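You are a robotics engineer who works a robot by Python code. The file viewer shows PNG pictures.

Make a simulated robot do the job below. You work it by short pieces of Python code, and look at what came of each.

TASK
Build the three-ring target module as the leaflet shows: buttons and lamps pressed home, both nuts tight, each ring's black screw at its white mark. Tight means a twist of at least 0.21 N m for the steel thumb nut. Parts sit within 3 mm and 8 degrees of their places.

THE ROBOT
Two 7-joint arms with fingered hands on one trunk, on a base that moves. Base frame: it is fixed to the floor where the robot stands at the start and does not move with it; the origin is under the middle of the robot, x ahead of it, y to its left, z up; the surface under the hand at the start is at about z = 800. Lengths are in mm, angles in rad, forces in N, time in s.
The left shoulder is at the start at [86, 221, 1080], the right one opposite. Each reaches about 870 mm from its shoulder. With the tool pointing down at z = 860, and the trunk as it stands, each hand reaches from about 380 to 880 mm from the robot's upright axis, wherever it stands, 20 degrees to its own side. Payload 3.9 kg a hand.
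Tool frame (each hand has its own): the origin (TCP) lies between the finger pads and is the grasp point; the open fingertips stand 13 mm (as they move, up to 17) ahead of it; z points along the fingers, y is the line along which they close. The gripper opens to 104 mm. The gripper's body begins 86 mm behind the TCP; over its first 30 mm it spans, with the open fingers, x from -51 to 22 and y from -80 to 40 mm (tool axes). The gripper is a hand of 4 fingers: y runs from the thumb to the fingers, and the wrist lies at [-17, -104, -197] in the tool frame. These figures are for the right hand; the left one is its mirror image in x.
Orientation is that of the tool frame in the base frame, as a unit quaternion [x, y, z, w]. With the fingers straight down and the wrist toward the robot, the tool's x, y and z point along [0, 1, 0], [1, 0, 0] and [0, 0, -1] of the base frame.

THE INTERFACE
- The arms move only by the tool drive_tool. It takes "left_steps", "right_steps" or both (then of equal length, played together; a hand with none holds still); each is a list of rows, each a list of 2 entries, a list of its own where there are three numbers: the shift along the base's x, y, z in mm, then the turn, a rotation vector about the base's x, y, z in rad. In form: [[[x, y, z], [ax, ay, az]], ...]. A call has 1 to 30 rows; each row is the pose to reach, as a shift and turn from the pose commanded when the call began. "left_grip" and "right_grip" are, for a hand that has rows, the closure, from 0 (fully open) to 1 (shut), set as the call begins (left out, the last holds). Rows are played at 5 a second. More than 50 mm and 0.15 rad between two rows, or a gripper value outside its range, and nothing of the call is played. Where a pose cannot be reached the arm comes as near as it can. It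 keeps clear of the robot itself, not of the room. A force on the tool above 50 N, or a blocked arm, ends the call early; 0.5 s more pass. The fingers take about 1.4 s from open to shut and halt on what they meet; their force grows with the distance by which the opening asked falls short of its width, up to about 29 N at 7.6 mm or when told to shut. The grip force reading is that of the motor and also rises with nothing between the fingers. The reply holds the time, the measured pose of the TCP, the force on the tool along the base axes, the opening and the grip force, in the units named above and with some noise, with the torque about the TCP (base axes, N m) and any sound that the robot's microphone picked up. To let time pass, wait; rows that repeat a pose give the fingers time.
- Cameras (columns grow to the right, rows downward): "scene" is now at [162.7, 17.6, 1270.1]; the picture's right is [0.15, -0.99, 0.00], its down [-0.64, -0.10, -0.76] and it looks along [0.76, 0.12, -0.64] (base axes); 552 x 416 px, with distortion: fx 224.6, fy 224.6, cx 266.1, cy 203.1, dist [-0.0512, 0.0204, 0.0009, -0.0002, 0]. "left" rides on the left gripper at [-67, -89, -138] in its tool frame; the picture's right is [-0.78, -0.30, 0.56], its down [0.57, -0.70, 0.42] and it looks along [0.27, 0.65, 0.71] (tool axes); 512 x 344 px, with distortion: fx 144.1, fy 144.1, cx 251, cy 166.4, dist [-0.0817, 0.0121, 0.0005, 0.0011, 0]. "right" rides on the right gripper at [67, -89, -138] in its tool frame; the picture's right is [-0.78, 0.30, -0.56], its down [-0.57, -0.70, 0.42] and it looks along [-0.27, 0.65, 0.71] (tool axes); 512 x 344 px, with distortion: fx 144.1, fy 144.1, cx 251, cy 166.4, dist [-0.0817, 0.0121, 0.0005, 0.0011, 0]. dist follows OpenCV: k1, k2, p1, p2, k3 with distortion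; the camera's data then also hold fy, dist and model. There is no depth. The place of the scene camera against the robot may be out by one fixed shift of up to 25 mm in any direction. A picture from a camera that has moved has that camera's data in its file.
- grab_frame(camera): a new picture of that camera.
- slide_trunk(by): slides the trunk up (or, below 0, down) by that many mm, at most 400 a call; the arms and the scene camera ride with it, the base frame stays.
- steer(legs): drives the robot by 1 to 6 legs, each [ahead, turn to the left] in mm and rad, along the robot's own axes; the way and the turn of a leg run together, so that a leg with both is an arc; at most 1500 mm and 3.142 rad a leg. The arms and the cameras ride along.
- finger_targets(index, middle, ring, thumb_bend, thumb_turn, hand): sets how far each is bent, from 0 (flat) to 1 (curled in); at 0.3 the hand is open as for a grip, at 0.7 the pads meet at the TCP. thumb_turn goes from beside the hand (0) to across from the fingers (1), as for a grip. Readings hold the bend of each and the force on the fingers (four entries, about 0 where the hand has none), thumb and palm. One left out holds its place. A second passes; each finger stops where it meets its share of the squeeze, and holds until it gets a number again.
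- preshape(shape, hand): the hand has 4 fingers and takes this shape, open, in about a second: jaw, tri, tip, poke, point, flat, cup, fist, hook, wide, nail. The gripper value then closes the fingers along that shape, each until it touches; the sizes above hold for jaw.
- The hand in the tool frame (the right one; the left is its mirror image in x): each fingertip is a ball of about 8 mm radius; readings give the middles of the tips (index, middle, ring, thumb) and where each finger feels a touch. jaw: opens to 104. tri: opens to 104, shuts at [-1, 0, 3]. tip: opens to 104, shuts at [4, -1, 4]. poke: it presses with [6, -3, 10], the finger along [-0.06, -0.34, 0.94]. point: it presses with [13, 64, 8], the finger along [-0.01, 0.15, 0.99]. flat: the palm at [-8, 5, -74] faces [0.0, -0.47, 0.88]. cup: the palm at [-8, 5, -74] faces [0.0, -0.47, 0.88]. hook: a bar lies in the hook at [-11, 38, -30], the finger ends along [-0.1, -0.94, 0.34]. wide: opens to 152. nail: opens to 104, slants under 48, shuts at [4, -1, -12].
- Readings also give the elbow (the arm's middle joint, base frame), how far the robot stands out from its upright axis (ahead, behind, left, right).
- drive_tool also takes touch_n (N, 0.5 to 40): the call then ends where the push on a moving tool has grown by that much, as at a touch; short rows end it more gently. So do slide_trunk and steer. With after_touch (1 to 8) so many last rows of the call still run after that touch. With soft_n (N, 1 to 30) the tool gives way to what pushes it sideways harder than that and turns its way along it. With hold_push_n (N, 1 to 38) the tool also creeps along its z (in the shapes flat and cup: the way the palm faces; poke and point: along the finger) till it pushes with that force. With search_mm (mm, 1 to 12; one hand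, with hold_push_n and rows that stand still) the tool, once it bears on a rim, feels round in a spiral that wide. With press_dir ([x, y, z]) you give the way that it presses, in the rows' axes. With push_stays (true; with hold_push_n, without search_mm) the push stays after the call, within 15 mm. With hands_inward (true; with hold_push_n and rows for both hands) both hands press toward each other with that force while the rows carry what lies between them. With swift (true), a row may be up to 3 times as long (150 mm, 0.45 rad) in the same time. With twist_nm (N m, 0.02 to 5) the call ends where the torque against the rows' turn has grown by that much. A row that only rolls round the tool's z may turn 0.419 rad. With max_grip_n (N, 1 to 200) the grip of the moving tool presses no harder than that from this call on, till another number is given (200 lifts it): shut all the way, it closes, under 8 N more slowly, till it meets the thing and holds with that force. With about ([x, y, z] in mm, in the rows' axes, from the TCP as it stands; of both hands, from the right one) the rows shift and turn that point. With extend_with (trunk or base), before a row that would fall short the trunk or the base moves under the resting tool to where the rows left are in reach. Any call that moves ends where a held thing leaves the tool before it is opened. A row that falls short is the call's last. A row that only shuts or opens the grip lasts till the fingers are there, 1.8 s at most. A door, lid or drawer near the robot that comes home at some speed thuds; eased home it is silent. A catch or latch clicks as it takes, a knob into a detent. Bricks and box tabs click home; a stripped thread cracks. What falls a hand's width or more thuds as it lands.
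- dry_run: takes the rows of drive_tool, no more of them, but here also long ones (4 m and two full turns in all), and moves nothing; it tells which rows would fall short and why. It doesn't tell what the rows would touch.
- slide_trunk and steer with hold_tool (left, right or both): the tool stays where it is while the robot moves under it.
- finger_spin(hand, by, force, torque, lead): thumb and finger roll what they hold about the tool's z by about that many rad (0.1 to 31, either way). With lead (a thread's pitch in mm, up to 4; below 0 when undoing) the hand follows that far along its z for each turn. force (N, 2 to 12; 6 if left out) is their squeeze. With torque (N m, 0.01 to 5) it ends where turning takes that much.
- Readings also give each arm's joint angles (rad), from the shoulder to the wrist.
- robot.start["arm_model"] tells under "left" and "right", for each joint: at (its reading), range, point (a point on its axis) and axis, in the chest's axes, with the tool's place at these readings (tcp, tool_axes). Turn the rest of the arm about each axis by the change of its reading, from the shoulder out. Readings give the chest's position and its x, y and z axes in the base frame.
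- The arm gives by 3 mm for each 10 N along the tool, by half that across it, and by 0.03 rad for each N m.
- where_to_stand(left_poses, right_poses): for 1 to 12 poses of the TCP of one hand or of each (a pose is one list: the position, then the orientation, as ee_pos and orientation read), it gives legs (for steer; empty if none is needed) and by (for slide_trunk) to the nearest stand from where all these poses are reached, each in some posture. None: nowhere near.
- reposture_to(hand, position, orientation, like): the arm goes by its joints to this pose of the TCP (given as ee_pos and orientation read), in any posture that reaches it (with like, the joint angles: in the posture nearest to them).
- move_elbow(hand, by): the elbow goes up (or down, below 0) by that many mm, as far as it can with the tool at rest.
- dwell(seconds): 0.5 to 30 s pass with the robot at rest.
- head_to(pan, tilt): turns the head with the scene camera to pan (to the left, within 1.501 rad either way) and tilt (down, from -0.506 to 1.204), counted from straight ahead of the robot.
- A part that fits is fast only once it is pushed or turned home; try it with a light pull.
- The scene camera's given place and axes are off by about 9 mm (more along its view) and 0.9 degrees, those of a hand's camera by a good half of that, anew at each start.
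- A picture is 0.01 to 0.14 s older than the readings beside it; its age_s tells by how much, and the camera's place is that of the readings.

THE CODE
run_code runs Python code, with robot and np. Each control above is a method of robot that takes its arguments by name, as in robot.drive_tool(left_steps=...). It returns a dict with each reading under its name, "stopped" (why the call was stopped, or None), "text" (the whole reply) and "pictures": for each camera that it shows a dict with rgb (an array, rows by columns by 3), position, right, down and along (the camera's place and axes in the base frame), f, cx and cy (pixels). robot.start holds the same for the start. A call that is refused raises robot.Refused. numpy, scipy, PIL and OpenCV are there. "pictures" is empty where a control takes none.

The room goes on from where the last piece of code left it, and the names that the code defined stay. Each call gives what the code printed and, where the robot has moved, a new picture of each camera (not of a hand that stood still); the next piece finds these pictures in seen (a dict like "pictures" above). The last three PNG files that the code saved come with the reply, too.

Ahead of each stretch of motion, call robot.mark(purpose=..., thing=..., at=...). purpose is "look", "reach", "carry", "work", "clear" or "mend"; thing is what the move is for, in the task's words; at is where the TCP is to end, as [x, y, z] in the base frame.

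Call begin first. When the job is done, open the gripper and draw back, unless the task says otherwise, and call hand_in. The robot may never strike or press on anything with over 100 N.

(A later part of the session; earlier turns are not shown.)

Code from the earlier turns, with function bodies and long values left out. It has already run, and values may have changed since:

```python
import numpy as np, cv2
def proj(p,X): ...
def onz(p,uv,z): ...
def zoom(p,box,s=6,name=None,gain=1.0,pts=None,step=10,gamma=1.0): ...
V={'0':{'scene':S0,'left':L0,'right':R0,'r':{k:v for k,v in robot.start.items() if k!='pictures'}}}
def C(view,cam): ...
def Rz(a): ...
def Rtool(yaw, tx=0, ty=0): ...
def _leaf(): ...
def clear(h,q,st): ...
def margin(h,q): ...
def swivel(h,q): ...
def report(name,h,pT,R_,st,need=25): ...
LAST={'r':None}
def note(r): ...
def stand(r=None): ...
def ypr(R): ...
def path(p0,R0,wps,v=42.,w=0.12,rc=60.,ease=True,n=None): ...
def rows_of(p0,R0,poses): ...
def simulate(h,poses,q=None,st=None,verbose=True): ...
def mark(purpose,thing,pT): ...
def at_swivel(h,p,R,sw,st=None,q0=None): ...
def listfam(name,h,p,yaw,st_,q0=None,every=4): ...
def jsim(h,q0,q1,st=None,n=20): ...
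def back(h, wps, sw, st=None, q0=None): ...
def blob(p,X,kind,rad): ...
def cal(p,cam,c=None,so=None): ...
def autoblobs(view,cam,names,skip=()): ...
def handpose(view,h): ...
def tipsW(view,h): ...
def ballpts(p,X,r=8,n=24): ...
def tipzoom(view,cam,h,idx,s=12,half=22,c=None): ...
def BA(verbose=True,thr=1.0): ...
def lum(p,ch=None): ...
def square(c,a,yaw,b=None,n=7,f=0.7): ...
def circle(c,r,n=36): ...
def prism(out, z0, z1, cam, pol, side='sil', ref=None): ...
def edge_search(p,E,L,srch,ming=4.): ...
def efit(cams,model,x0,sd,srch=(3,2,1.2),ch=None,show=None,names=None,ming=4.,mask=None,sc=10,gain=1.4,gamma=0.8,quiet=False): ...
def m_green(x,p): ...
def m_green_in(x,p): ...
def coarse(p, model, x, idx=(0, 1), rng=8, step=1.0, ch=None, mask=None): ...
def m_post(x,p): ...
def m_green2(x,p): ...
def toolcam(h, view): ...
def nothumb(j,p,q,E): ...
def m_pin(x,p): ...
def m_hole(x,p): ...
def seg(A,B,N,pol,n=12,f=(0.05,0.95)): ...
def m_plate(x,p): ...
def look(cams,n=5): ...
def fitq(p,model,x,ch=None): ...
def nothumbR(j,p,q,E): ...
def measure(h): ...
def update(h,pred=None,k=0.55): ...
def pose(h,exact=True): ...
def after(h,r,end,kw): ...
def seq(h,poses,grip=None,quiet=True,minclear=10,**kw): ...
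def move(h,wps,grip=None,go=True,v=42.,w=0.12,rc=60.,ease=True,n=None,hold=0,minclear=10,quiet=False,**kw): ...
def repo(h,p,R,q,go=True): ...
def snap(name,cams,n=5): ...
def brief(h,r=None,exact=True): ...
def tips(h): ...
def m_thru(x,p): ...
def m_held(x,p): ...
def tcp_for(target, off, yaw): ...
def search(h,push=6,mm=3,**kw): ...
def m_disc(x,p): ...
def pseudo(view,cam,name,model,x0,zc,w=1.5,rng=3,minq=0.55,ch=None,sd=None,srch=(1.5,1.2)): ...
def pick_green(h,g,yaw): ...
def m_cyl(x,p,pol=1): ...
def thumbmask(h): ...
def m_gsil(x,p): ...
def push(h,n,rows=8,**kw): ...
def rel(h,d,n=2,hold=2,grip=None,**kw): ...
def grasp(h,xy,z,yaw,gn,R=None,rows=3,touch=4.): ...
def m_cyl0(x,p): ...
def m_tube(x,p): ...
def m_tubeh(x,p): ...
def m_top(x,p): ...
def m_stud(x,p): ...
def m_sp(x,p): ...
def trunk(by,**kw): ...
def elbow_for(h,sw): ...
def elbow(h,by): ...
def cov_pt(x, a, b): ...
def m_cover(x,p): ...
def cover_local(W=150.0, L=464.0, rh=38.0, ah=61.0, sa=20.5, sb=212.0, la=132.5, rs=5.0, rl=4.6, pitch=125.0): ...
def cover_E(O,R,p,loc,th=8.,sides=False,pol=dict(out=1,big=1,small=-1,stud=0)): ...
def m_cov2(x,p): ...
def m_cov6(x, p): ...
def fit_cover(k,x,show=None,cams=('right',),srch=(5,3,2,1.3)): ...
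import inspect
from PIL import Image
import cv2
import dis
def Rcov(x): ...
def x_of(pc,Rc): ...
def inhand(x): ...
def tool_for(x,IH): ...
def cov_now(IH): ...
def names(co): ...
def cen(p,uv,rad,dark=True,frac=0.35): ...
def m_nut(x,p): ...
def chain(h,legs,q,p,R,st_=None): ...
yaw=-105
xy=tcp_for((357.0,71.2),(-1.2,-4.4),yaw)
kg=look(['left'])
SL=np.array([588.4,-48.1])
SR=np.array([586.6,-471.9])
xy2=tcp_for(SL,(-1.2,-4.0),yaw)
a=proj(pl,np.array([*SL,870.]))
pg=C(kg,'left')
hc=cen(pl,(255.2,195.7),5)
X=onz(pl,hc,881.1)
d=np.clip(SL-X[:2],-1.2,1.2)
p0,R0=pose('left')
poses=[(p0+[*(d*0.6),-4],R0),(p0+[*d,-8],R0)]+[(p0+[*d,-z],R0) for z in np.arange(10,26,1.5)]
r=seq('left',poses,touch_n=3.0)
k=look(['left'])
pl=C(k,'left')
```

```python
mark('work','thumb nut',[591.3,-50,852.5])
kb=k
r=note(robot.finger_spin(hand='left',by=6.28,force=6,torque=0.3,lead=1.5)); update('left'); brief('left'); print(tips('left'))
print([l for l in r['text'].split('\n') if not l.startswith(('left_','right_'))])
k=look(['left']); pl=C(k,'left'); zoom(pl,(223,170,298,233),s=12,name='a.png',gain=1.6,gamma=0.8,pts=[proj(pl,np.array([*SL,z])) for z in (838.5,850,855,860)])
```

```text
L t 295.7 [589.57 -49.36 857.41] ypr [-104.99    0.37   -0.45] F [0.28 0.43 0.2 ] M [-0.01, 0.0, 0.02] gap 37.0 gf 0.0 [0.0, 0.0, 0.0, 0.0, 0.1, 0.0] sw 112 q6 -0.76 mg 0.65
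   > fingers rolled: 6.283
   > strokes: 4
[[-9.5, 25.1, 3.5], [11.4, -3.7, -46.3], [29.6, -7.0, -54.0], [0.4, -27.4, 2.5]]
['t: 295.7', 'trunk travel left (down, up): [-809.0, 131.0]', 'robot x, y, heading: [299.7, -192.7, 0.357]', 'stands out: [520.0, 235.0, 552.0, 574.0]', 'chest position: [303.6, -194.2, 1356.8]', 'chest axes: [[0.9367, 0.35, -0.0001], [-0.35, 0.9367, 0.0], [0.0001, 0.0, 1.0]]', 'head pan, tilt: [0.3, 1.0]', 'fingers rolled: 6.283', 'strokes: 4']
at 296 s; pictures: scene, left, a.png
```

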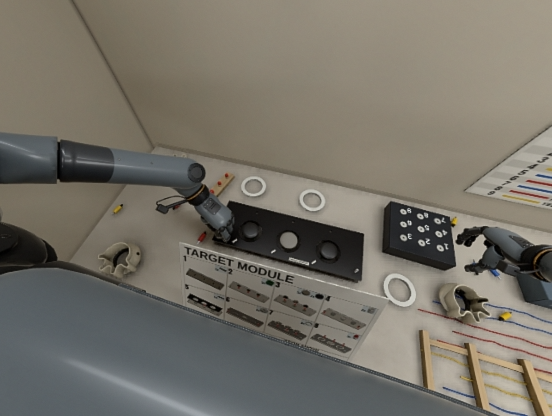

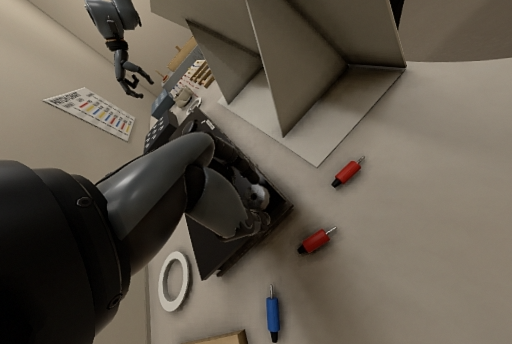

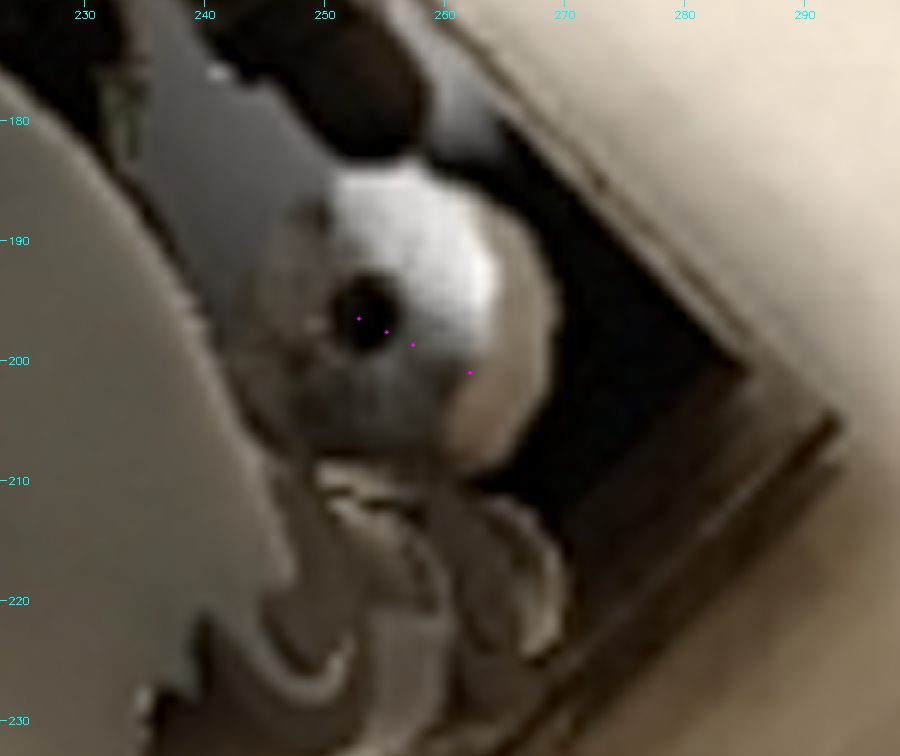

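```python
def warp(p,z,u0,u1,v0,v1,s):
    U,Vv=np.meshgrid(np.arange(u1,u0,-1/s),np.arange(v1,v0,-1/s),indexing='ij')
    X=np.stack([U,Vv,np.full_like(U,z)],-1).reshape(-1,3); uv=proj(p,X).reshape(*U.shape,2).astype(np.float32)
    return cv2.remap(np.asarray(p['rgb'],np.float32),uv[...,0],uv[...,1],cv2.INTER_CUBIC)
def shift(pa,pb,z,c,hw,s=4):
    A=warp(pa,z,c[0]-hw,c[0]+hw,c[1]-hw,c[1]+hw,s).mean(2); B=warp(pb,z,c[0]-hw,c[0]+hw,c[1]-hw,c[1]+hw,s).mean(2)
    M=np.eye(2,3,dtype=np.float32); cc,M=cv2.findTransformECC(A,B,M,cv2.MOTION_TRANSLATION,(3,200,1e-6),None,1)
    return np.array([-M[1,2]/s,-M[0,2]/s]),cc
pa=C(kb,'left'); pb=C(k,'left')
for nm,z,c_,hw in (('plate corner',806,(568,-28),14),('plug',806,(577,20),25),('plug2',806,(492,-7),25),('leaflet',801,(500,-45),15)):
    try: print(nm,shift(pa,pb,z,c_,hw))
    except Exception as e: print(nm,'fail')
for p_,uv in ((pa,(255.4,195.8)),(pb,(253.4,196.1))):
    x_=efit([p_],lambda x,p:prism(circle(x[:2],x[3],16),x[2],x[2],p,1,'top'),[*onz(p_,np.array(uv),858.8)[:2],858.8,4.3],[2,2,0.01,1],names=['u','v','z','r'],srch=(2,1.3),ming=1.5)
print(pa['position'],pb['position'])
```

```text
plate corner (array([ 0.42, -1.22], dtype=float32), 0.9949321654437008)
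plug (array([ 0.4 , -1.06], dtype=float32), 0.9908812181942054)
plug2 (array([ 0.19, -1.07], dtype=float32), 0.9907221410774106)
leaflet (array([-2.12, -0.18], dtype=float32), 0.9826973199553819)
fit u=587.9(0.2), v=-48.8(0.2), z=858.8(0.0), r=4.4(0.1) | n,mad [(16, 0.11)]
fit u=587.8(0.2), v=-48.7(0.2), z=858.8(0.0), r=4.3(0.1) | n,mad [(16, 0.1)]
[550.73  46.13 995.  ] [550.19  45.81 994.82]
at 296 s; pictures: none, as the robot has not moved
```

```python
def spin(h,**kw):
    r=note(robot.finger_spin(hand=h,**kw)); update(h); brief(h); print(tips(h))
    print([l for l in r['text'].split('\n') if not l.startswith(('left_','right_','trunk','robot','stands','chest','head'))]); return r
kb=k
r=spin('left',by=26,force=6,torque=0.32,lead=1.5)
k=look(['left','scene']); pl=C(k,'left'); zoom(pl,(223,170,298,233),s=12,name='a.png',gain=1.6,gamma=0.8,pts=[proj(pl,np.array([*SL,z])) for z in (838.5,850,855,860)])
```

```text
L t 361.2 [588.69 -48.   853.87] ypr [84.72 -0.33 -0.27] F [ 0.17 -0.39  0.5 ] M [-0.03, 0.01, -0.01] gap 38.3 gf 0.0 [0.0, 0.0, 0.0, 0.0, 0.1, 0.0] sw 116 q6 -1.42 mg -0.01
   > fingers rolled: 18.675
   > strokes: 7
[[-9.5, 25.7, 4.0], [11.4, -3.7, -46.3], [29.6, -7.0, -54.0], [0.2, -27.5, 3.4]]
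['t: 361.2', 'fingers rolled: 18.675', 'strokes: 7']
at 361 s; pictures: scene, left, a.png
```

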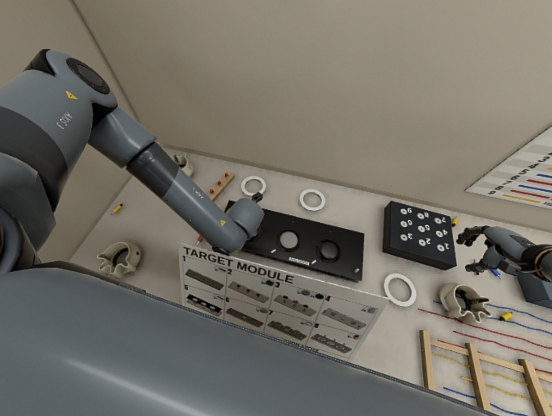

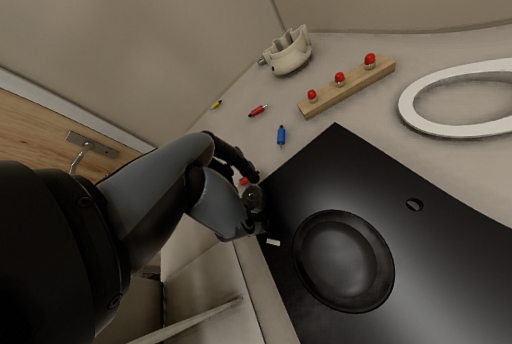

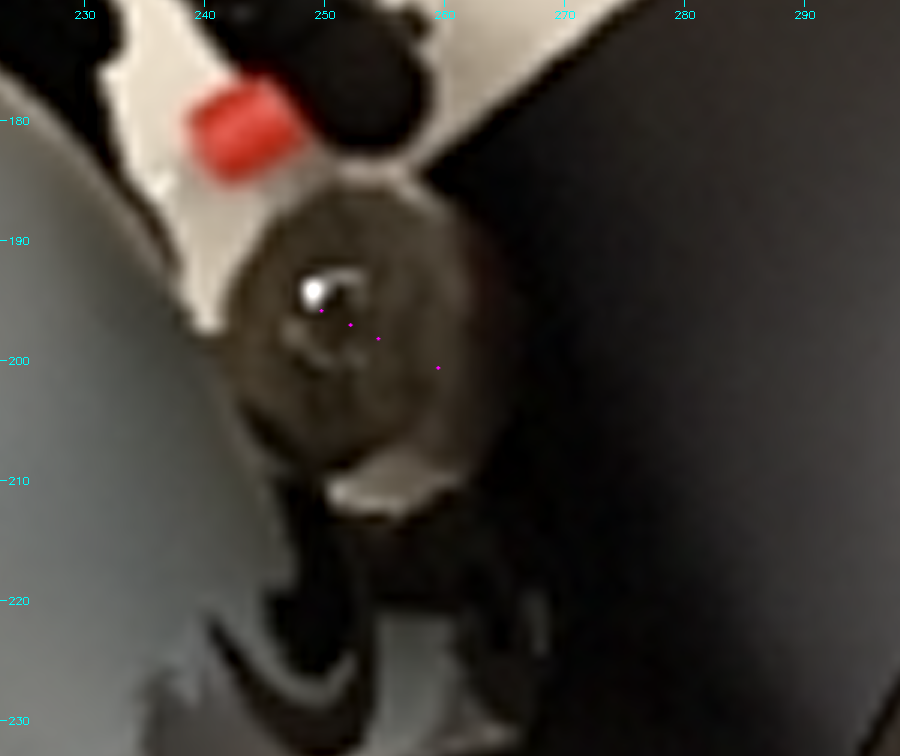

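```python
print(r['text']); print(r['stopped'])
ql=np.array(r['left_joint angles']); print(clear('left',ql,stand()), [j['range'] for j in robot.start['arm_model']['left']['joints']] if 'joints' in robot.start['arm_model']['left'] else robot.start['arm_model']['left'].keys())
A=np.asarray(V[k]['scene']['rgb'],float); kprev=[k_ for k_ in V if 'scene' in V[k_]][-2]; B=np.asarray(V[kprev]['scene']['rgb'],float)
Image.fromarray(cv2.resize(np.clip(np.dstack([A.mean(2),B.mean(2),B.mean(2)])*1.3,0,255).astype(np.uint8),None,fx=2.4,fy=2.4,interpolation=cv2.INTER_CUBIC)).save('b.png')
```

```text
t: 361.2
left_ee_pos: [564.3, 174.2, 854.4]
left_orientation: [-0.143, 0.99, 0.003, 0.002]
left_ft_force: [0.3, -0.3, 0.5]
left_mean force: [0.05, -0.53, 0.04]
left_torque: [-0.03, 0.0, -0.01]
left_finger_gap: 38.3
left_finger_force: 0.0
left_shape: tip
left_bend: [0.56, 0.93, 0.95, 0.56, 1.0]
left_finger forces: [0.0, 0.0, 0.0, 0.0, 0.1, 0.0]
left_fingertips: [[-9.5, 25.7, 4.0], [11.4, -3.7, -46.3], [29.6, -7.0, -54.0], [0.2, -27.5, 3.4]]
left_joint angles: [1.234, 0.881, -2.19, 2.07, 0.88, -1.424, -3.009]
left_elbow: [471.8, 279.1, 1311.2]
right_ee_pos: [864.8, -408.2, 973.0]
right_orientation: [0.56, 0.828, 0.002, -0.003]
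right_ft_force: [-0.2, -0.3, -0.4]
right_mean force: [0.05, -0.07, 0.1]
right_torque: [0.03, 0.04, 0.01]
right_finger_gap: 51.4
right_finger_force: 0.1
right_shape: tri
right_bend: [0.5, 0.5, 0.95, 0.5, 1.0]
right_finger forces: [0.0, 0.0, 0.0, 0.0, 0.0, 0.1]
right_fingertips: [[9.8, 33.9, 4.1], [-11.2, 33.9, 3.9], [-29.9, -6.4, -53.1], [0.5, -34.8, 2.4]]
right_joint angles: [0.644, 1.817, -1.55, 2.066, -0.023, -0.293, 1.759]
right_elbow: [582.6, -630.9, 1410.6]
trunk travel left (down, up): [-809.0, 131.0]
robot x, y, heading: [299.7, -192.7, 0.357]
stands out: [520.0, 235.0, 458.0, 574.0]
chest position: [303.1, -192.8, 1354.3]
chest axes: [[0.9367, 0.3501, -0.0001], [-0.3501, 0.9367, 0.0], [0.0001, 0.0, 1.0]]
head pan, tilt: [0.3, 1.0]
fingers rolled: 18.675
strokes: 7
None
(np.float64(44.5640010848697), np.float64(265.18373876036594), np.float64(120.3783320578334)) dict_keys(['at', 'range', 'point', 'axis', 'slides', 'tcp', 'tool_axes'])
at 361 s; pictures: b.png
```

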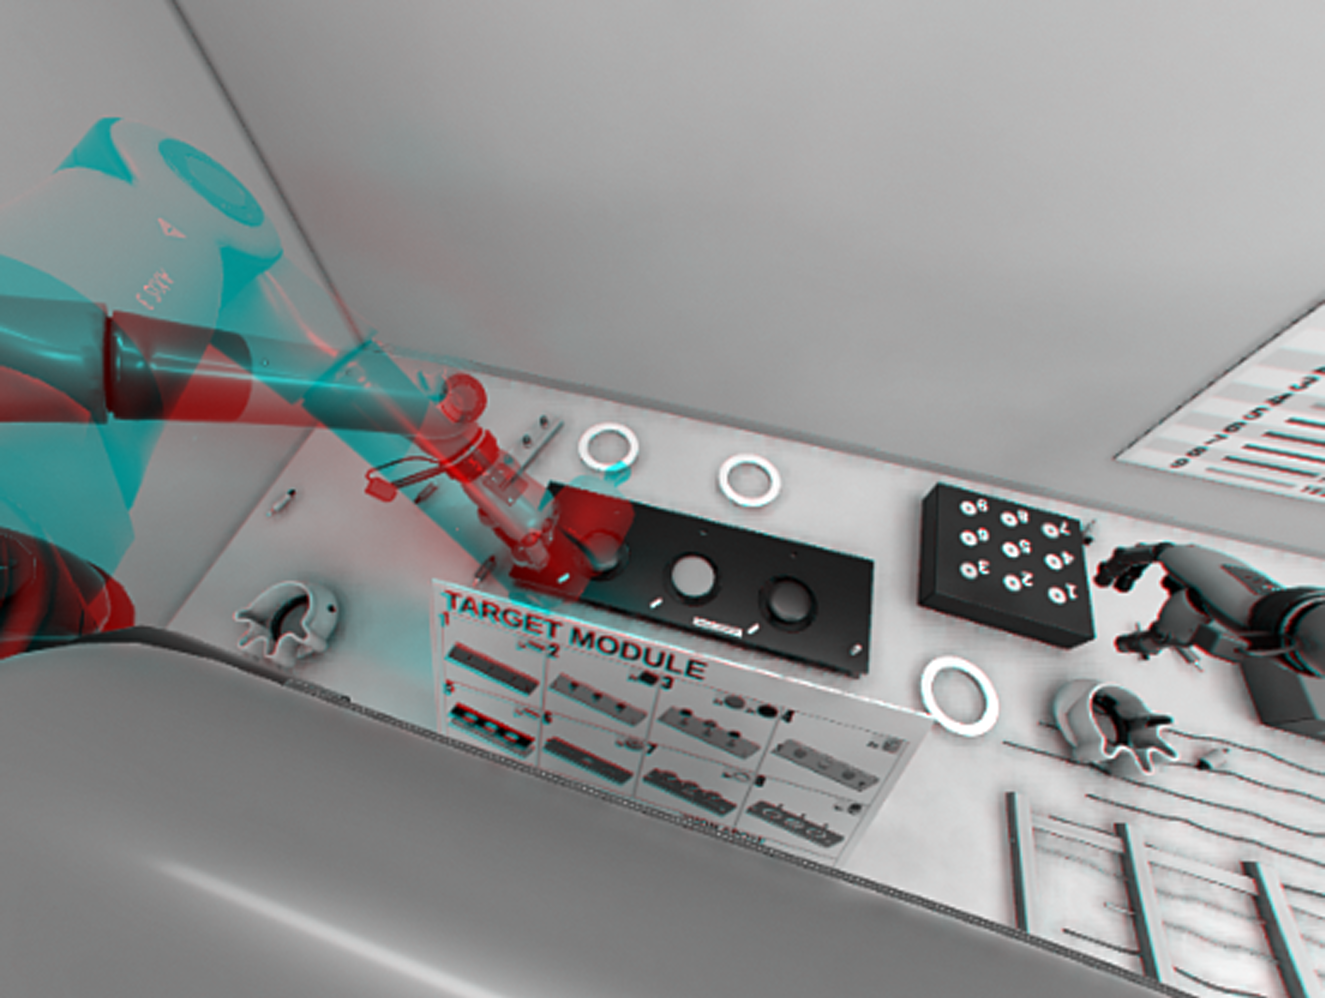

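```python
def orbit(h,c,y0,y1,z0,z1,step,off):
    n=max(1,int(np.ceil(abs(np.radians(y1-y0))/step)))
    return [(np.array([*tcp_for(c,off,y0+(y1-y0)*t),z0+(z1-z0)*t]),Rtool(y0+(y1-y0)*t)) for t in np.arange(1,n+1)/n]
print(robot.start['arm_model']['left']['range'])
P=orbit('left',SL,84.7,250,853.9,853.9,0.14,(0,0))
o=simulate('left',P,q=ql)
for x in o[::3]: print(np.round(x[0],2),np.round(x[2]),round(x[3]))
o2=simulate('left',orbit('left',SL,250,100,853,853,0.14,(-1.2,-4.4)),q=o[-1][0])
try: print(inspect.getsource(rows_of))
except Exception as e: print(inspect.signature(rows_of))
dis.dis(seq)
```

```text
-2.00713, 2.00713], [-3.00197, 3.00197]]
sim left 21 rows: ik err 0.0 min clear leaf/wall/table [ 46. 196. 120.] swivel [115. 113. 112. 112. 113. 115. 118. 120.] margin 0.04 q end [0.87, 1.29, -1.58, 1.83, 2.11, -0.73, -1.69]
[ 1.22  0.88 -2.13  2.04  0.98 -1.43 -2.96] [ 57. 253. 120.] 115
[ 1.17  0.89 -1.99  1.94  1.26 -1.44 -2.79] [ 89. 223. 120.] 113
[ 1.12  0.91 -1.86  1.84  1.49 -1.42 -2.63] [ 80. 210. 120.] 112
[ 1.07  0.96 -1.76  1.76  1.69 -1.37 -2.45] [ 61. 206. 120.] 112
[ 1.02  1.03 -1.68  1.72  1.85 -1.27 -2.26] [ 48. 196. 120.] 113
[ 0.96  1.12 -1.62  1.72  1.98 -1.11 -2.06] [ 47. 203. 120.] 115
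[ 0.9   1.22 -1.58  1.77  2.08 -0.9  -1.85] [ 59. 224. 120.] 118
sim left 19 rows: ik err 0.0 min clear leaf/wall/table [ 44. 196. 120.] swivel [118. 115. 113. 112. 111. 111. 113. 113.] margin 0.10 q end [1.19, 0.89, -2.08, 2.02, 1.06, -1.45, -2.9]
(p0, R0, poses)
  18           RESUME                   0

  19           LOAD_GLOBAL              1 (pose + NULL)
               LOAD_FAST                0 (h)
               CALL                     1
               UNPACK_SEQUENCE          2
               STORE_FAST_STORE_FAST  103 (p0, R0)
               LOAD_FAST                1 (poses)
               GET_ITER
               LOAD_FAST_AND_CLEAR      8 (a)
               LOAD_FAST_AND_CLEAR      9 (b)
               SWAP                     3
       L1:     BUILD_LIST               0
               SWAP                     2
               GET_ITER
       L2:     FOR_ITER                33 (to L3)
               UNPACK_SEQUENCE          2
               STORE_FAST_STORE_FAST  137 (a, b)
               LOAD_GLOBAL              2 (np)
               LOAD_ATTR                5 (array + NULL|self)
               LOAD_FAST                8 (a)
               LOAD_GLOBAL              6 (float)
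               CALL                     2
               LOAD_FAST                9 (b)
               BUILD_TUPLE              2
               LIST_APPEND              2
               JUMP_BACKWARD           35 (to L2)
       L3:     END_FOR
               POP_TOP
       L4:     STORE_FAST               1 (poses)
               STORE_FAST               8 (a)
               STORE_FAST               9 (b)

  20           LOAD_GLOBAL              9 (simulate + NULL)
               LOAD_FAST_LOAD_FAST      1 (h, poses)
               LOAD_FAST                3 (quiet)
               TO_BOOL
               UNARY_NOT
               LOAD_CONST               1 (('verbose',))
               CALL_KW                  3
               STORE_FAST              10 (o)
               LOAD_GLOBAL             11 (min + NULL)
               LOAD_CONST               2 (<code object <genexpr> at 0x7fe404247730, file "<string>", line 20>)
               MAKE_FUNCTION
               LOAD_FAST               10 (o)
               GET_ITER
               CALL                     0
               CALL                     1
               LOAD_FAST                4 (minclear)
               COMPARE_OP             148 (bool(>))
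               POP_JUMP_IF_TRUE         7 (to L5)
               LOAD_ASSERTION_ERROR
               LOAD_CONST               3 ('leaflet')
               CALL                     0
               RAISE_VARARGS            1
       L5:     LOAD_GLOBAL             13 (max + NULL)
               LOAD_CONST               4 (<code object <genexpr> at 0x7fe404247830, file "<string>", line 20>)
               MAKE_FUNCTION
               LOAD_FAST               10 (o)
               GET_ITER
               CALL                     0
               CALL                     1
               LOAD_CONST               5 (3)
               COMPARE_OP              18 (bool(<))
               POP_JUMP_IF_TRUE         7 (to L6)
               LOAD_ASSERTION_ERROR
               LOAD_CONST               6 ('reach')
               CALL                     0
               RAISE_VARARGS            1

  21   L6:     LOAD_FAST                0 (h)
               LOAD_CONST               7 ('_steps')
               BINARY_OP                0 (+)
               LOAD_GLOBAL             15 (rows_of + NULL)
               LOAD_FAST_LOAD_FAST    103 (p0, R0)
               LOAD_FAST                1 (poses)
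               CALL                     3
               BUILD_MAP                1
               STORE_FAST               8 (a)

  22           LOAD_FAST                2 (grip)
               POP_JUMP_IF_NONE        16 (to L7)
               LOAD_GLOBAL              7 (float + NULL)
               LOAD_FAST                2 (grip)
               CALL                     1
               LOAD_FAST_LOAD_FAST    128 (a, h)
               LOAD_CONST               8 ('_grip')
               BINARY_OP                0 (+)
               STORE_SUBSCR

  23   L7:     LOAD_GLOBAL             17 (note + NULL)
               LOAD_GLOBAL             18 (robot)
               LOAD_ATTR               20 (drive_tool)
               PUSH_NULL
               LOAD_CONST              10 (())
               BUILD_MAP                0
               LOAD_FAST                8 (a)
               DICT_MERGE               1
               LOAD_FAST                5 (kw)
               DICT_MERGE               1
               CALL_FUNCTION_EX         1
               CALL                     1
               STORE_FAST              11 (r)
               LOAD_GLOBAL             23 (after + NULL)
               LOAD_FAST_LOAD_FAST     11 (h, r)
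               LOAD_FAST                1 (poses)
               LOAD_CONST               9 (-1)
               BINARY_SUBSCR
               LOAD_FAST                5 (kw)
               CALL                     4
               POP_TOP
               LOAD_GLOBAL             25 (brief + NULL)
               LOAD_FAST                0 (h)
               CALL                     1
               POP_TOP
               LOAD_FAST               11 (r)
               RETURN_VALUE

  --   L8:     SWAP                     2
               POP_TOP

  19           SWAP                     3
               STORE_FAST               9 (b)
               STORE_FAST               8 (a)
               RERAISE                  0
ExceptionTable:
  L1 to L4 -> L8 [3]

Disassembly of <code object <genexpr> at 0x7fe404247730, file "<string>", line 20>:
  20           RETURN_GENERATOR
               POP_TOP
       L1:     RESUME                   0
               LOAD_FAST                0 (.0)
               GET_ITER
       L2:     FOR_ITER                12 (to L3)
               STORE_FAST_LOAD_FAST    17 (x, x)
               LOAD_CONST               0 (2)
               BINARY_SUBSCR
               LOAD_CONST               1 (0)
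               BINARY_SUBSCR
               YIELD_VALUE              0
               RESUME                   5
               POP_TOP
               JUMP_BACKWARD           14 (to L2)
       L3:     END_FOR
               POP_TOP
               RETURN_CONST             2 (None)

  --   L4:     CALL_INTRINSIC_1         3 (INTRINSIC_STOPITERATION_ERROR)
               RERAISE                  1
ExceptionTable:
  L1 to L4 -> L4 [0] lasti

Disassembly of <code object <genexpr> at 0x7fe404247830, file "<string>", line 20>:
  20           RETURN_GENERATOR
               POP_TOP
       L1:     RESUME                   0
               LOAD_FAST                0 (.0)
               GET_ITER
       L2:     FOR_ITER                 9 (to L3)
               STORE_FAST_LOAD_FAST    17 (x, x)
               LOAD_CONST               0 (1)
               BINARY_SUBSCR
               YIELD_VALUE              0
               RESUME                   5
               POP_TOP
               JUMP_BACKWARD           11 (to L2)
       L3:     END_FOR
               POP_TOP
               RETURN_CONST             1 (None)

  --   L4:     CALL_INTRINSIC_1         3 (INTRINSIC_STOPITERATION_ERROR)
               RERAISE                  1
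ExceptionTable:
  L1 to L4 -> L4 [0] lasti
at 361 s; pictures: none, as the robot has not moved
```

```python
mark('work','thumb nut',[592.8,-50.9,852.5])
p0,R0=pose('left'); y0=ypr(R0)[0]
angs=np.radians(y0)+np.cumsum([0.1,0.2]+[0.26]*8+[0.14])
poses=[(p0.copy(),Rz(a-np.radians(y0))@R0) for a in angs]
ye=np.degrees(angs[-1])
NOFF=(-1.2,-4.4)
for t,dy in ((0.4,7.5),(0.8,13.5),(1.0,16.5)):
    pe=np.array([*tcp_for(SL,NOFF,ye+dy),852.8]); poses.append((p0+(pe-p0)*t,Rtool(ye+dy)))
print(ye+16.5)
r=seq('left',poses,grip=1-48/104,quiet=False)
update('left'); print(pose('left')[0],poses[-1][0],ypr(pose('left')[1]))
k=look(['left']); pl=C(k,'left'); zoom(pl,(223,170,298,233),s=12,name='a.png',gain=1.6,gamma=0.8,pts=[proj(pl,np.array([*SL,z])) for z in (838.5,850,855,860)])
```

```text
245.60460258337218
sim left 14 rows: ik err 0.1 min clear leaf/wall/table [ 47. 194. 119.] swivel [115. 112. 112. 112. 114. 117. 118. 118.] margin 0.03 q end [0.87, 1.26, -1.57, 1.8, 2.1, -0.79, -1.73]
L t 364.5 [592.17 -50.84 852.8 ] ypr [-114.36   -0.17    0.05] F [ 0.26 -0.97  1.6 ] M [-0.01, -0.03, 0.01] gap 46.4 gf 0.0 [0.5, 0.1, 0.0, 0.0, 0.0, 0.1] sw 119 q6 -0.78 mg 0.72
   > left_touch: [[-13.5, 32.7, 13.8], -, -, -]
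[592.39 -50.69 852.79] [591.91 -51.01 852.8 ] [-114.33   -0.31    0.09]
at 364 s; pictures: scene, left, a.png
```

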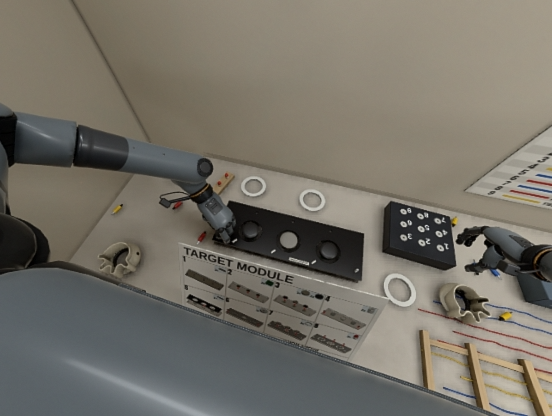

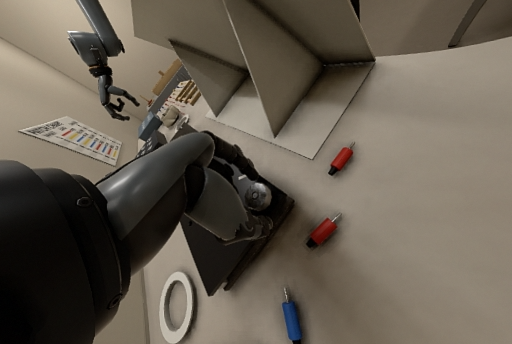

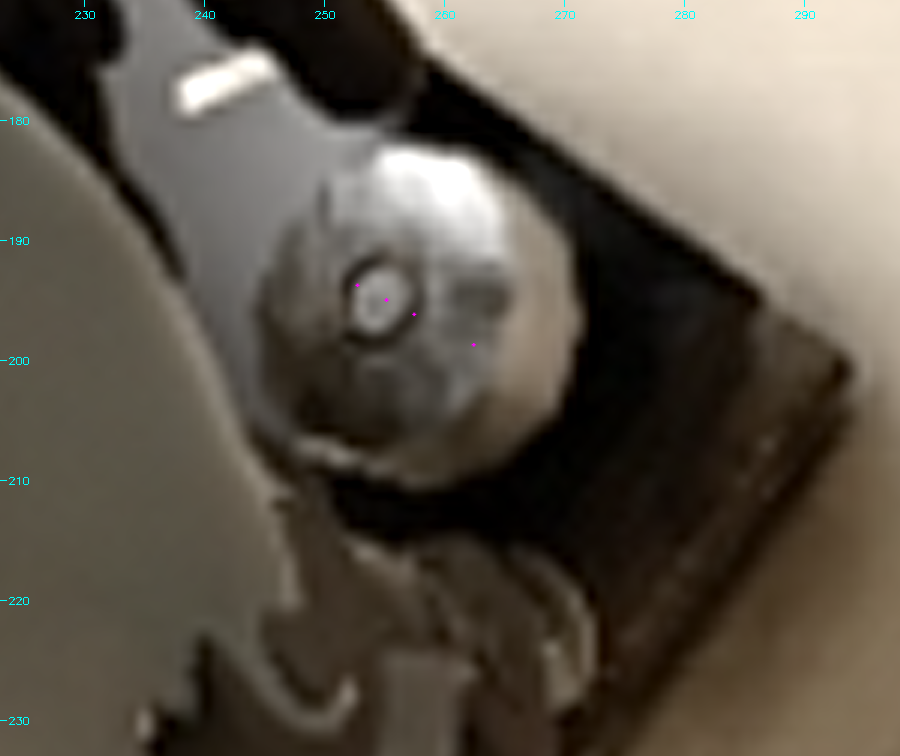

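```python
def tw(r,h): 
    print('torque',np.round(r[h+'_torque'],3),'mean F',r.get(h+'_mean force'),'| stopped:',r['stopped'], [l for l in r['text'].split('\n') if 'heard' in l or 'torque' in l and not l.startswith(('left_t','right_t'))])
p0,R0=pose('left'); y0=ypr(R0)[0]
p1=np.array([*tcp_for(SL,NOFF,y0),853.6])
r=seq('left',[(p1,Rtool(y0))]*3,grip=1.0,max_grip_n=18); tw(r,'left')
P=orbit('left',SL,y0,y0-145,853.6,853.1,0.12,NOFF)
r=seq('left',P,twist_nm=0.3,quiet=False); tw(r,'left')
```

```text
L t 365.5 [591.44 -50.93 853.33] ypr [-114.36    0.01   -0.11] F [ 0.59  0.41 -1.  ] M [-0.03, 0.01, 0.02] gap 29.5 gf 5.3 [0.9, 0.0, 0.0, 0.1, 0.5, 0.1] sw 119 q6 -0.78 mg 0.72
   > left_touch: [[-7.4, 13.9, 3.5], -, -, [-0.2, -17.9, 3.2]]
torque [-0.03  0.    0.02] mean F [-0.18, 0.14, -0.28] | stopped: None []
sim left 22 rows: ik err 0.0 min clear leaf/wall/table [ 44. 196. 120.] swivel [118. 115. 114. 112. 112. 111. 112. 113. 113.] margin 0.11 q end [1.19, 0.89, -2.08, 2.02, 1.07, -1.44, -2.89]
L t 372.6 [583.88 -47.98 852.84] ypr [100.89  -0.06   0.04] F [-0.15  0.17  0.3 ] M [-0.01, 0.01, 0.25] gap 24.5 gf 17.8 [16.7, 0.0, 0.1, 0.1, 16.3, 0.0] sw 113 q6 -1.45 mg 0.11
   > left_touch: [[-8.0, 14.6, 4.3], -, -, [-0.6, -16.0, 2.7]]
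torque [-0.01  0.01  0.25] mean F None | stopped: None []
at 373 s; pictures: scene, left
```

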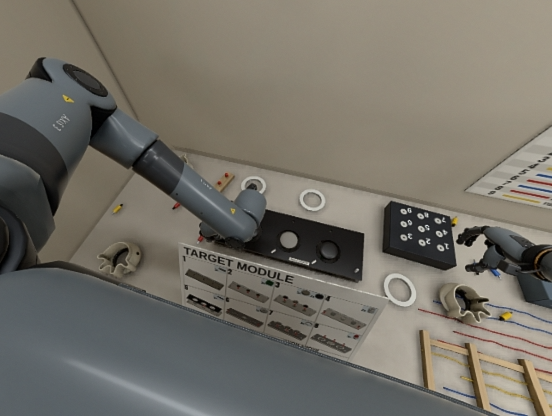

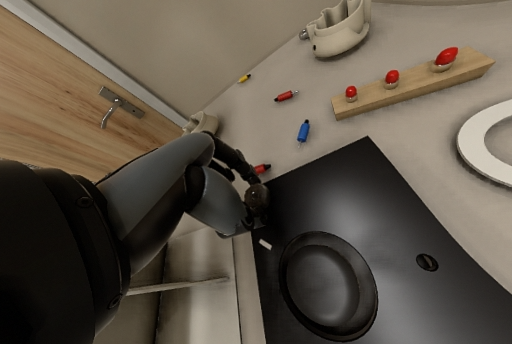

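```python
p0,R0=pose('left'); y0=ypr(R0)[0]
P=[(p0,R0)]*2+orbit('left',SL,y0,y0-12,p0[2],p0[2],0.03,NOFF)
r=seq('left',P,grip=1.0,max_grip_n=200,twist_nm=0.1); tw(r,'left')
```

```text
L t 375.5 [584.18 -47.1  853.23] ypr [89.14  0.01  0.05] F [ 1.45 -2.3   0.1 ] M [0.0, 0.0, 0.33] gap 22.9 gf 28.8 [27.6, 0.1, 0.1, 0.0, 29.7, 0.0] sw 115 q6 -1.43 mg 0.02
   > left_touch: [[-8.2, 14.7, 4.1], -, -, [0.4, -15.5, 2.8]]
torque [0.   0.   0.33] mean F None | stopped: None []
at 376 s; pictures: scene, left
```

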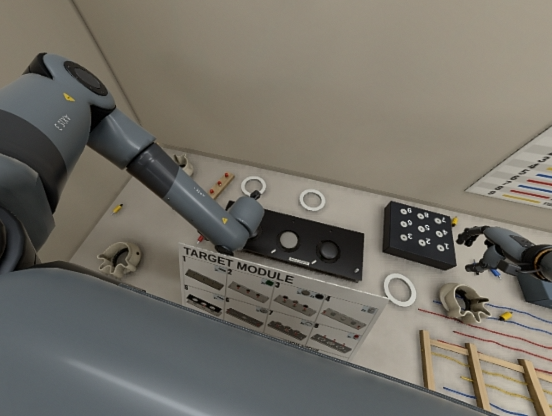

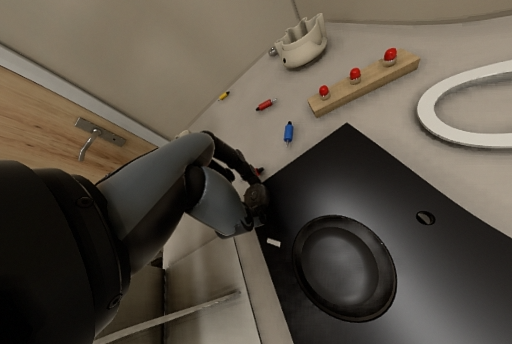

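```python
ql=np.array(LAST['r']['left_joint angles']); p0,R0=pose('left')
st=stand(); st2=(st[0],st[1],st[2],st[3]-70)
N2=np.array([796,346.])
legs=[[((586,-46,885),110)],[((610,10,920),190),((660,130,935),275),((740,270,940),345),((790,340,935),375)]]
q,p,R=chain('left',legs,ql,p0,R0)
q,p,R=chain('left',[[((796,350,814),15)],[((790,345,900),15)]],q,p-[0,0,70],R,st2)
for ye in (-80,-100):
    q2,p2,R2=chain('left',[[((700,100,905),-40),((640,-200,905),-80),((591,-472,900),ye),((591,-472,858),ye)]],q,p,R,st2)
    for ch in (0,70):
        s_=(st[0],st[1],st[2],st[3]-70+ch)
        if ch: q2=at_swivel('left',p2,R2,swivel('left',q2),st=s_,q0=q2)
        o=simulate('left',orbit('left',SR,ye,ye-130,858,858,0.14,NOFF),q=q2,st=s_)
        print([ (round(ye-130*(i+1)/len(o)),round(x[1]),round(x[2][0]),round(x[0][3],1),round(x[0][5],1)) for i,x in enumerate(o)])
```

```text
sim left 5 rows: ik err 0.0 min clear leaf/wall/table [ 53. 232. 124.] swivel [114. 113. 113. 113. 112. 112.] margin 0.04 q end [1.23, 0.96, -2.01, 2.07, 1.21, -1.48, -2.83]
sim left 41 rows: ik err 0.0 min clear leaf/wall/table [ 93.  39. 153.] swivel [113. 115. 119. 125. 132. 137. 146. 162.] margin 0.08 q end [1.2, 1.26, -2.12, 0.93, 2.74, -0.23, -0.46]
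sim left 3 rows: ik err 0.0 min clear leaf/wall/table [146.  29.  81.] swivel [162. 166. 172. 172.] margin 0.12 q end [0.92, 1.05, -1.77, 0.52, 2.71, -0.38, -0.6]
sim left 4 rows: ik err 0.0 min clear leaf/wall/table [166.  30.  98.] swivel [164. 161. 161. 160. 160.] margin 0.13 q end [1.33, 1.33, -2.23, 1.02, 2.7, -0.24, -0.41]
sim left 25 rows: ik err 0.1 min clear leaf/wall/table [ 30.  52. 125.] swivel [158. 143. 135. 139. 150. 163. 166. 166.] margin 0.00 q end [2.07, -0.09, -2.27, 1.68, 2.86, 0.27, -0.5]
sim left 17 rows: ik err 0.0 min clear leaf/wall/table [ 46. 198. 125.] swivel [160. 142. 122. 112. 108. 106. 107. 109. 111. 111.] margin 0.00 q end [1.39, -0.4, -1.62, 0.58, 1.96, -1.69, -2.43]
[(-88, 0, 46, np.float64(1.7), np.float64(0.2)), (-95, 0, 56, np.float64(1.7), np.float64(0.1)), (-103, 0, 69, np.float64(1.6), np.float64(-0.1)), (-111, 0, 83, np.float64(1.6), np.float64(-0.3)), (-118, 0, 97, np.float64(1.5), np.float64(-0.4)), (-126, 0, 111, np.float64(1.5), np.float64(-0.6)), (-134, 0, 125, np.float64(1.4), np.float64(-0.7)), (-141, 0, 129, np.float64(1.3), np.float64(-0.9)), (-149, 0, 122, np.float64(1.2), np.float64(-1.0)), (-156, 0, 115, np.float64(1.1), np.float64(-1.1)), (-164, 0, 108, np.float64(1.1), np.float64(-1.2)), (-172, 0, 101, np.float64(1.0), np.float64(-1.3)), (-179, 0, 94, np.float64(0.9), np.float64(-1.4)), (-187, 0, 87, np.float64(0.8), np.float64(-1.5)), (-195, 0, 81, np.float64(0.7), np.float64(-1.6)), (-202, 0, 75, np.float64(0.6), np.float64(-1.6)), (-210, 0, 69, np.float64(0.6), np.float64(-1.7))]
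sim left 17 rows: ik err 88.6 min clear leaf/wall/table [ 46. 196. 125.] swivel [159. 135. 110. 102.  99. 101.  51.  58.  67.  67.] margin 0.00 q end [1.11, -0.4, -1.41, 0.46, 1.51, -1.67, -2.43]
[(-88, 0, 46, np.float64(1.5), np.float64(0.2)), (-95, 0, 56, np.float64(1.5), np.float64(0.1)), (-103, 0, 69, np.float64(1.5), np.float64(-0.1)), (-111, 0, 83, np.float64(1.4), np.float64(-0.3)), (-118, 0, 97, np.float64(1.3), np.float64(-0.5)), (-126, 0, 111, np.float64(1.3), np.float64(-0.7)), (-134, 0, 124, np.float64(1.2), np.float64(-0.8)), (-141, 0, 122, np.float64(1.1), np.float64(-0.9)), (-149, 0, 118, np.float64(1.0), np.float64(-1.0)), (-156, 0, 114, np.float64(0.8), np.float64(-1.2)), (-164, 0, 107, np.float64(0.7), np.float64(-1.3)), (-172, 0, 95, np.float64(0.5), np.float64(-1.4)), (-179, 20, 82, np.float64(0.4), np.float64(-1.5)), (-187, 42, 83, np.float64(0.4), np.float64(-1.6)), (-195, 60, 74, np.float64(0.4), np.float64(-1.6)), (-202, 75, 64, np.float64(0.4), np.float64(-1.6)), (-210, 89, 55, np.float64(0.5), np.float64(-1.7))]
sim left 25 rows: ik err 0.0 min clear leaf/wall/table [ 54.  52. 125.] swivel [158. 143. 135. 139. 147. 150. 145. 145.] margin 0.14 q end [1.83, 0.12, -2.14, 1.65, 2.38, -0.01, -0.61]
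sim left 17 rows: ik err 26.1 min clear leaf/wall/table [ 53. 198. 125.] swivel [134. 116. 108. 105. 104. 106. 109.  88.  75.  75.] margin 0.00 q end [1.24, -0.4, -1.43, 0.66, 1.51, -1.86, -2.61]
[(-108, 0, 78, np.float64(1.6), np.float64(-0.2)), (-115, 0, 92, np.float64(1.6), np.float64(-0.4)), (-123, 0, 106, np.float64(1.5), np.float64(-0.6)), (-131, 0, 120, np.float64(1.4), np.float64(-0.7)), (-138, 0, 131, np.float64(1.3), np.float64(-0.8)), (-146, 0, 125, np.float64(1.3), np.float64(-1.0)), (-154, 0, 118, np.float64(1.2), np.float64(-1.1)), (-161, 0, 111, np.float64(1.1), np.float64(-1.2)), (-169, 0, 104, np.float64(1.0), np.float64(-1.3)), (-176, 0, 97, np.float64(0.9), np.float64(-1.4)), (-184, 0, 90, np.float64(0.8), np.float64(-1.5)), (-192, 0, 83, np.float64(0.8), np.float64(-1.5)), (-199, 0, 77, np.float64(0.7), np.float64(-1.6)), (-207, 0, 71, np.float64(0.6), np.float64(-1.7)), (-215, 1, 62, np.float64(0.6), np.float64(-1.8)), (-222, 20, 53, np.float64(0.6), np.float64(-1.8)), (-230, 26, 53, np.float64(0.7), np.float64(-1.9))]
sim left 17 rows: ik err 112.8 min clear leaf/wall/table [ 38. 198. 123.] swivel [111.  99.  95.  94. 100.  70.  75.  80. 108. 108.] margin 0.00 q end [1.21, -0.4, -1.78, 0.54, 1.77, -1.68, -2.63]
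[(-108, 0, 78, np.float64(1.5), np.float64(-0.3)), (-115, 0, 92, np.float64(1.4), np.float64(-0.5)), (-123, 0, 106, np.float64(1.3), np.float64(-0.7)), (-131, 0, 119, np.float64(1.2), np.float64(-0.8)), (-138, 0, 118, np.float64(1.1), np.float64(-0.9)), (-146, 0, 116, np.float64(1.0), np.float64(-1.0)), (-154, 0, 112, np.float64(0.9), np.float64(-1.1)), (-161, 0, 106, np.float64(0.8), np.float64(-1.2)), (-169, 0, 98, np.float64(0.6), np.float64(-1.4)), (-176, 3, 83, np.float64(0.4), np.float64(-1.5)), (-184, 27, 83, np.float64(0.4), np.float64(-1.5)), (-192, 42, 72, np.float64(0.4), np.float64(-1.6)), (-199, 55, 61, np.float64(0.5), np.float64(-1.6)), (-207, 63, 51, np.float64(0.5), np.float64(-1.6)), (-215, 57, 43, np.float64(0.5), np.float64(-1.7)), (-222, 69, 38, np.float64(0.6), np.float64(-1.6)), (-230, 113, 42, np.float64(0.5), np.float64(-1.7))]
at 376 s; pictures: none, as the robot has not moved
```

```python
q1,p1,R1=chain('left',[[((586,-46,905),112)]],ql,p0,R0)
for yw in (15,):
  for sw in (80,100,115):
    ph=np.array([790,343,940.]); qh=at_swivel('left',ph,Rtool(yw),sw,st=st,q0=np.array([0.51, 1.09, -0.86, 0.82, 1.36, -0.43, 0.19]))
    print('yaw',yw,'sw',sw,qh); jsim('left',q1,qh,n=21)
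    q,p,R=chain('left',[[((796,350,814),yw)],[((790,345,900),yw)]],qh,ph-[0,0,70],Rtool(yw),st2)
    q2,p2,R2=chain('left',[[((700,100,905),-40),((640,-200,905),-80),((591,-472,900),-90),((591,-472,858),-90)]],q,p,R,st2)
    for it in range(2):
        o=simulate('left',orbit('left',SR,-90,-200,858,858,0.14,NOFF),q=q2,st=st2)
        o=simulate('left',orbit('left',SR,-200,-90,858,858,0.14,NOFF),q=o[-1][0],st=st2); q2=o[-1][0]
```

```text
sim left 5 rows: ik err 0.0 min clear leaf/wall/table [ 54. 229. 127.] swivel [114. 113. 113. 112. 112. 112.] margin 0.05 q end [1.26, 1.0, -1.98, 2.12, 1.26, -1.51, -2.82]
yaw 15 sw 80 [ 0.31  1.14 -0.46  1.05  1.22 -0.63  0.1 ]
joint path: min clear [ 86.  36. 172.] tcp [[586.0, -46.0, 905.0], [682.0, -54.0, 896.0], [756.0, -7.0, 899.0], [799.0, 81.0, 905.0], [812.0, 198.0, 915.0], [790.0, 343.0, 940.0]]
sim left 3 rows: ik err 0.0 min clear leaf/wall/table [131.  29.  81.] swivel [79. 75. 73. 73.] margin 0.67 q end [0.48, 0.97, -0.5, 0.7, 1.33, -0.57, -0.18]
sim left 4 rows: ik err 0.0 min clear leaf/wall/table [145.  30.  98.] swivel [76. 80. 82. 83. 83.] margin 0.79 q end [0.29, 1.21, -0.44, 1.13, 1.24, -0.66, 0.14]
sim left 25 rows: ik err 0.0 min clear leaf/wall/table [-44.  52. 124.] swivel [85. 95. 96. 83. 64. 49. 44. 44.] margin 0.32 q end [0.62, 0.27, -1.2, 1.73, 0.78, -1.01, -0.19]
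sim left 14 rows: ik err 0.0 min clear leaf/wall/table [-32. 198. 125.] swivel [48. 54. 57. 60. 63. 66. 70. 72.] margin 0.08 q end [1.2, -0.32, -1.31, 0.7, 1.62, -1.75, -2.22]
sim left 14 rows: ik err 0.0 min clear leaf/wall/table [-27. 198. 125.] swivel [70. 66. 64. 61. 60. 58. 54. 51.] margin 0.14 q end [0.7, 0.31, -1.27, 1.74, 0.82, -0.94, -0.12]
sim left 14 rows: ik err 0.0 min clear leaf/wall/table [-10. 198. 125.] swivel [55. 61. 64. 66. 68. 71. 75. 77.] margin 0.09 q end [1.23, -0.32, -1.35, 0.7, 1.67, -1.73, -2.23]
sim left 14 rows: ik err 0.0 min clear leaf/wall/table [ -0. 198. 125.] swivel [75. 71. 69. 67. 66. 65. 62. 58.] margin 0.15 q end [0.8, 0.35, -1.36, 1.74, 0.86, -0.86, -0.04]
yaw 15 sw 100 [ 0.44  1.28 -0.82  1.08  1.42 -0.48  0.18]
joint path: min clear [ 86.  36. 167.] tcp [[586.0, -46.0, 905.0], [664.0, -31.0, 886.0], [723.0, 26.0, 879.0], [761.0, 108.0, 880.0], [784.0, 212.0, 896.0], [790.0, 343.0, 940.0]]
sim left 3 rows: ik err 0.0 min clear leaf/wall/table [143.  29.  80.] swivel [99. 96. 95. 95.] margin 0.68 q end [0.54, 1.05, -0.8, 0.72, 1.56, -0.48, -0.15]
sim left 4 rows: ik err 0.0 min clear leaf/wall/table [158.  30.  98.] swivel [ 98. 101. 102. 103. 103.] margin 0.81 q end [0.44, 1.36, -0.82, 1.15, 1.44, -0.51, 0.21]
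sim left 25 rows: ik err 0.0 min clear leaf/wall/table [-22.  52. 125.] swivel [105. 113. 112.  96.  74.  58.  52.  52.] margin 0.30 q end [0.72, 0.32, -1.29, 1.74, 0.83, -0.92, -0.11]
sim left 14 rows: ik err 0.0 min clear leaf/wall/table [ -4. 198. 125.] swivel [57. 63. 66. 68. 70. 72. 76. 78.] margin 0.09 q end [1.23, -0.31, -1.36, 0.7, 1.69, -1.72, -2.23]
sim left 14 rows: ik err 0.0 min clear leaf/wall/table [  6. 198. 125.] swivel [76. 73. 70. 69. 68. 67. 63. 60.] margin 0.15 q end [0.82, 0.36, -1.38, 1.75, 0.87, -0.85, -0.03]
sim left 14 rows: ik err 0.0 min clear leaf/wall/table [ 25. 198. 125.] swivel [65. 71. 73. 74. 76. 78. 81. 83.] margin 0.09 q end [1.26, -0.31, -1.4, 0.7, 1.75, -1.7, -2.23]
sim left 14 rows: ik err 0.1 min clear leaf/wall/table [ 38. 198. 125.] swivel [81. 78. 76. 75. 75. 76. 73. 69.] margin 0.16 q end [0.94, 0.39, -1.48, 1.75, 0.9, -0.75, 0.07]
yaw 15 sw 115 [ 0.61  1.35 -1.14  1.09  1.58 -0.38  0.2 ]
joint path: min clear [ 86.  36. 157.] tcp [[586.0, -46.0, 905.0], [653.0, -15.0, 882.0], [702.0, 47.0, 870.0], [736.0, 126.0, 870.0], [767.0, 221.0, 888.0], [790.0, 343.0, 940.0]]
sim left 3 rows: ik err 0.0 min clear leaf/wall/table [149.  29.  80.] swivel [115. 113. 112. 112.] margin 0.68 q end [0.62, 1.1, -1.04, 0.72, 1.76, -0.41, -0.16]
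sim left 4 rows: ik err 0.0 min clear leaf/wall/table [166.  30.  98.] swivel [114. 116. 117. 117. 117.] margin 0.81 q end [0.64, 1.43, -1.17, 1.16, 1.59, -0.4, 0.23]
sim left 25 rows: ik err 0.0 min clear leaf/wall/table [ 12.  52. 125.] swivel [118. 121. 118. 105.  84.  67.  62.  62.] margin 0.29 q end [0.84, 0.37, -1.4, 1.75, 0.87, -0.83, -0.01]
sim left 14 rows: ik err 0.0 min clear leaf/wall/table [ 31. 198. 125.] swivel [66. 73. 75. 76. 77. 79. 82. 84.] margin 0.09 q end [1.27, -0.31, -1.41, 0.7, 1.76, -1.7, -2.23]
sim left 14 rows: ik err 0.1 min clear leaf/wall/table [ 44. 198. 125.] swivel [82. 79. 77. 77. 77. 77. 75. 71.] margin 0.16 q end [0.96, 0.39, -1.51, 1.75, 0.91, -0.73, 0.09]
sim left 14 rows: ik err 0.1 min clear leaf/wall/table [ 61. 198. 125.] swivel [77. 83. 84. 83. 84. 85. 88. 90.] margin 0.09 q end [1.3, -0.31, -1.46, 0.69, 1.82, -1.67, -2.24]
sim left 14 rows: ik err 0.1 min clear leaf/wall/table [ 49. 198. 125.] swivel [88. 86. 84. 84. 85. 88. 87. 82.] margin 0.16 q end [1.11, 0.41, -1.65, 1.76, 0.93, -0.6, 0.22]
at 376 s; pictures: none, as the robot has not moved
```

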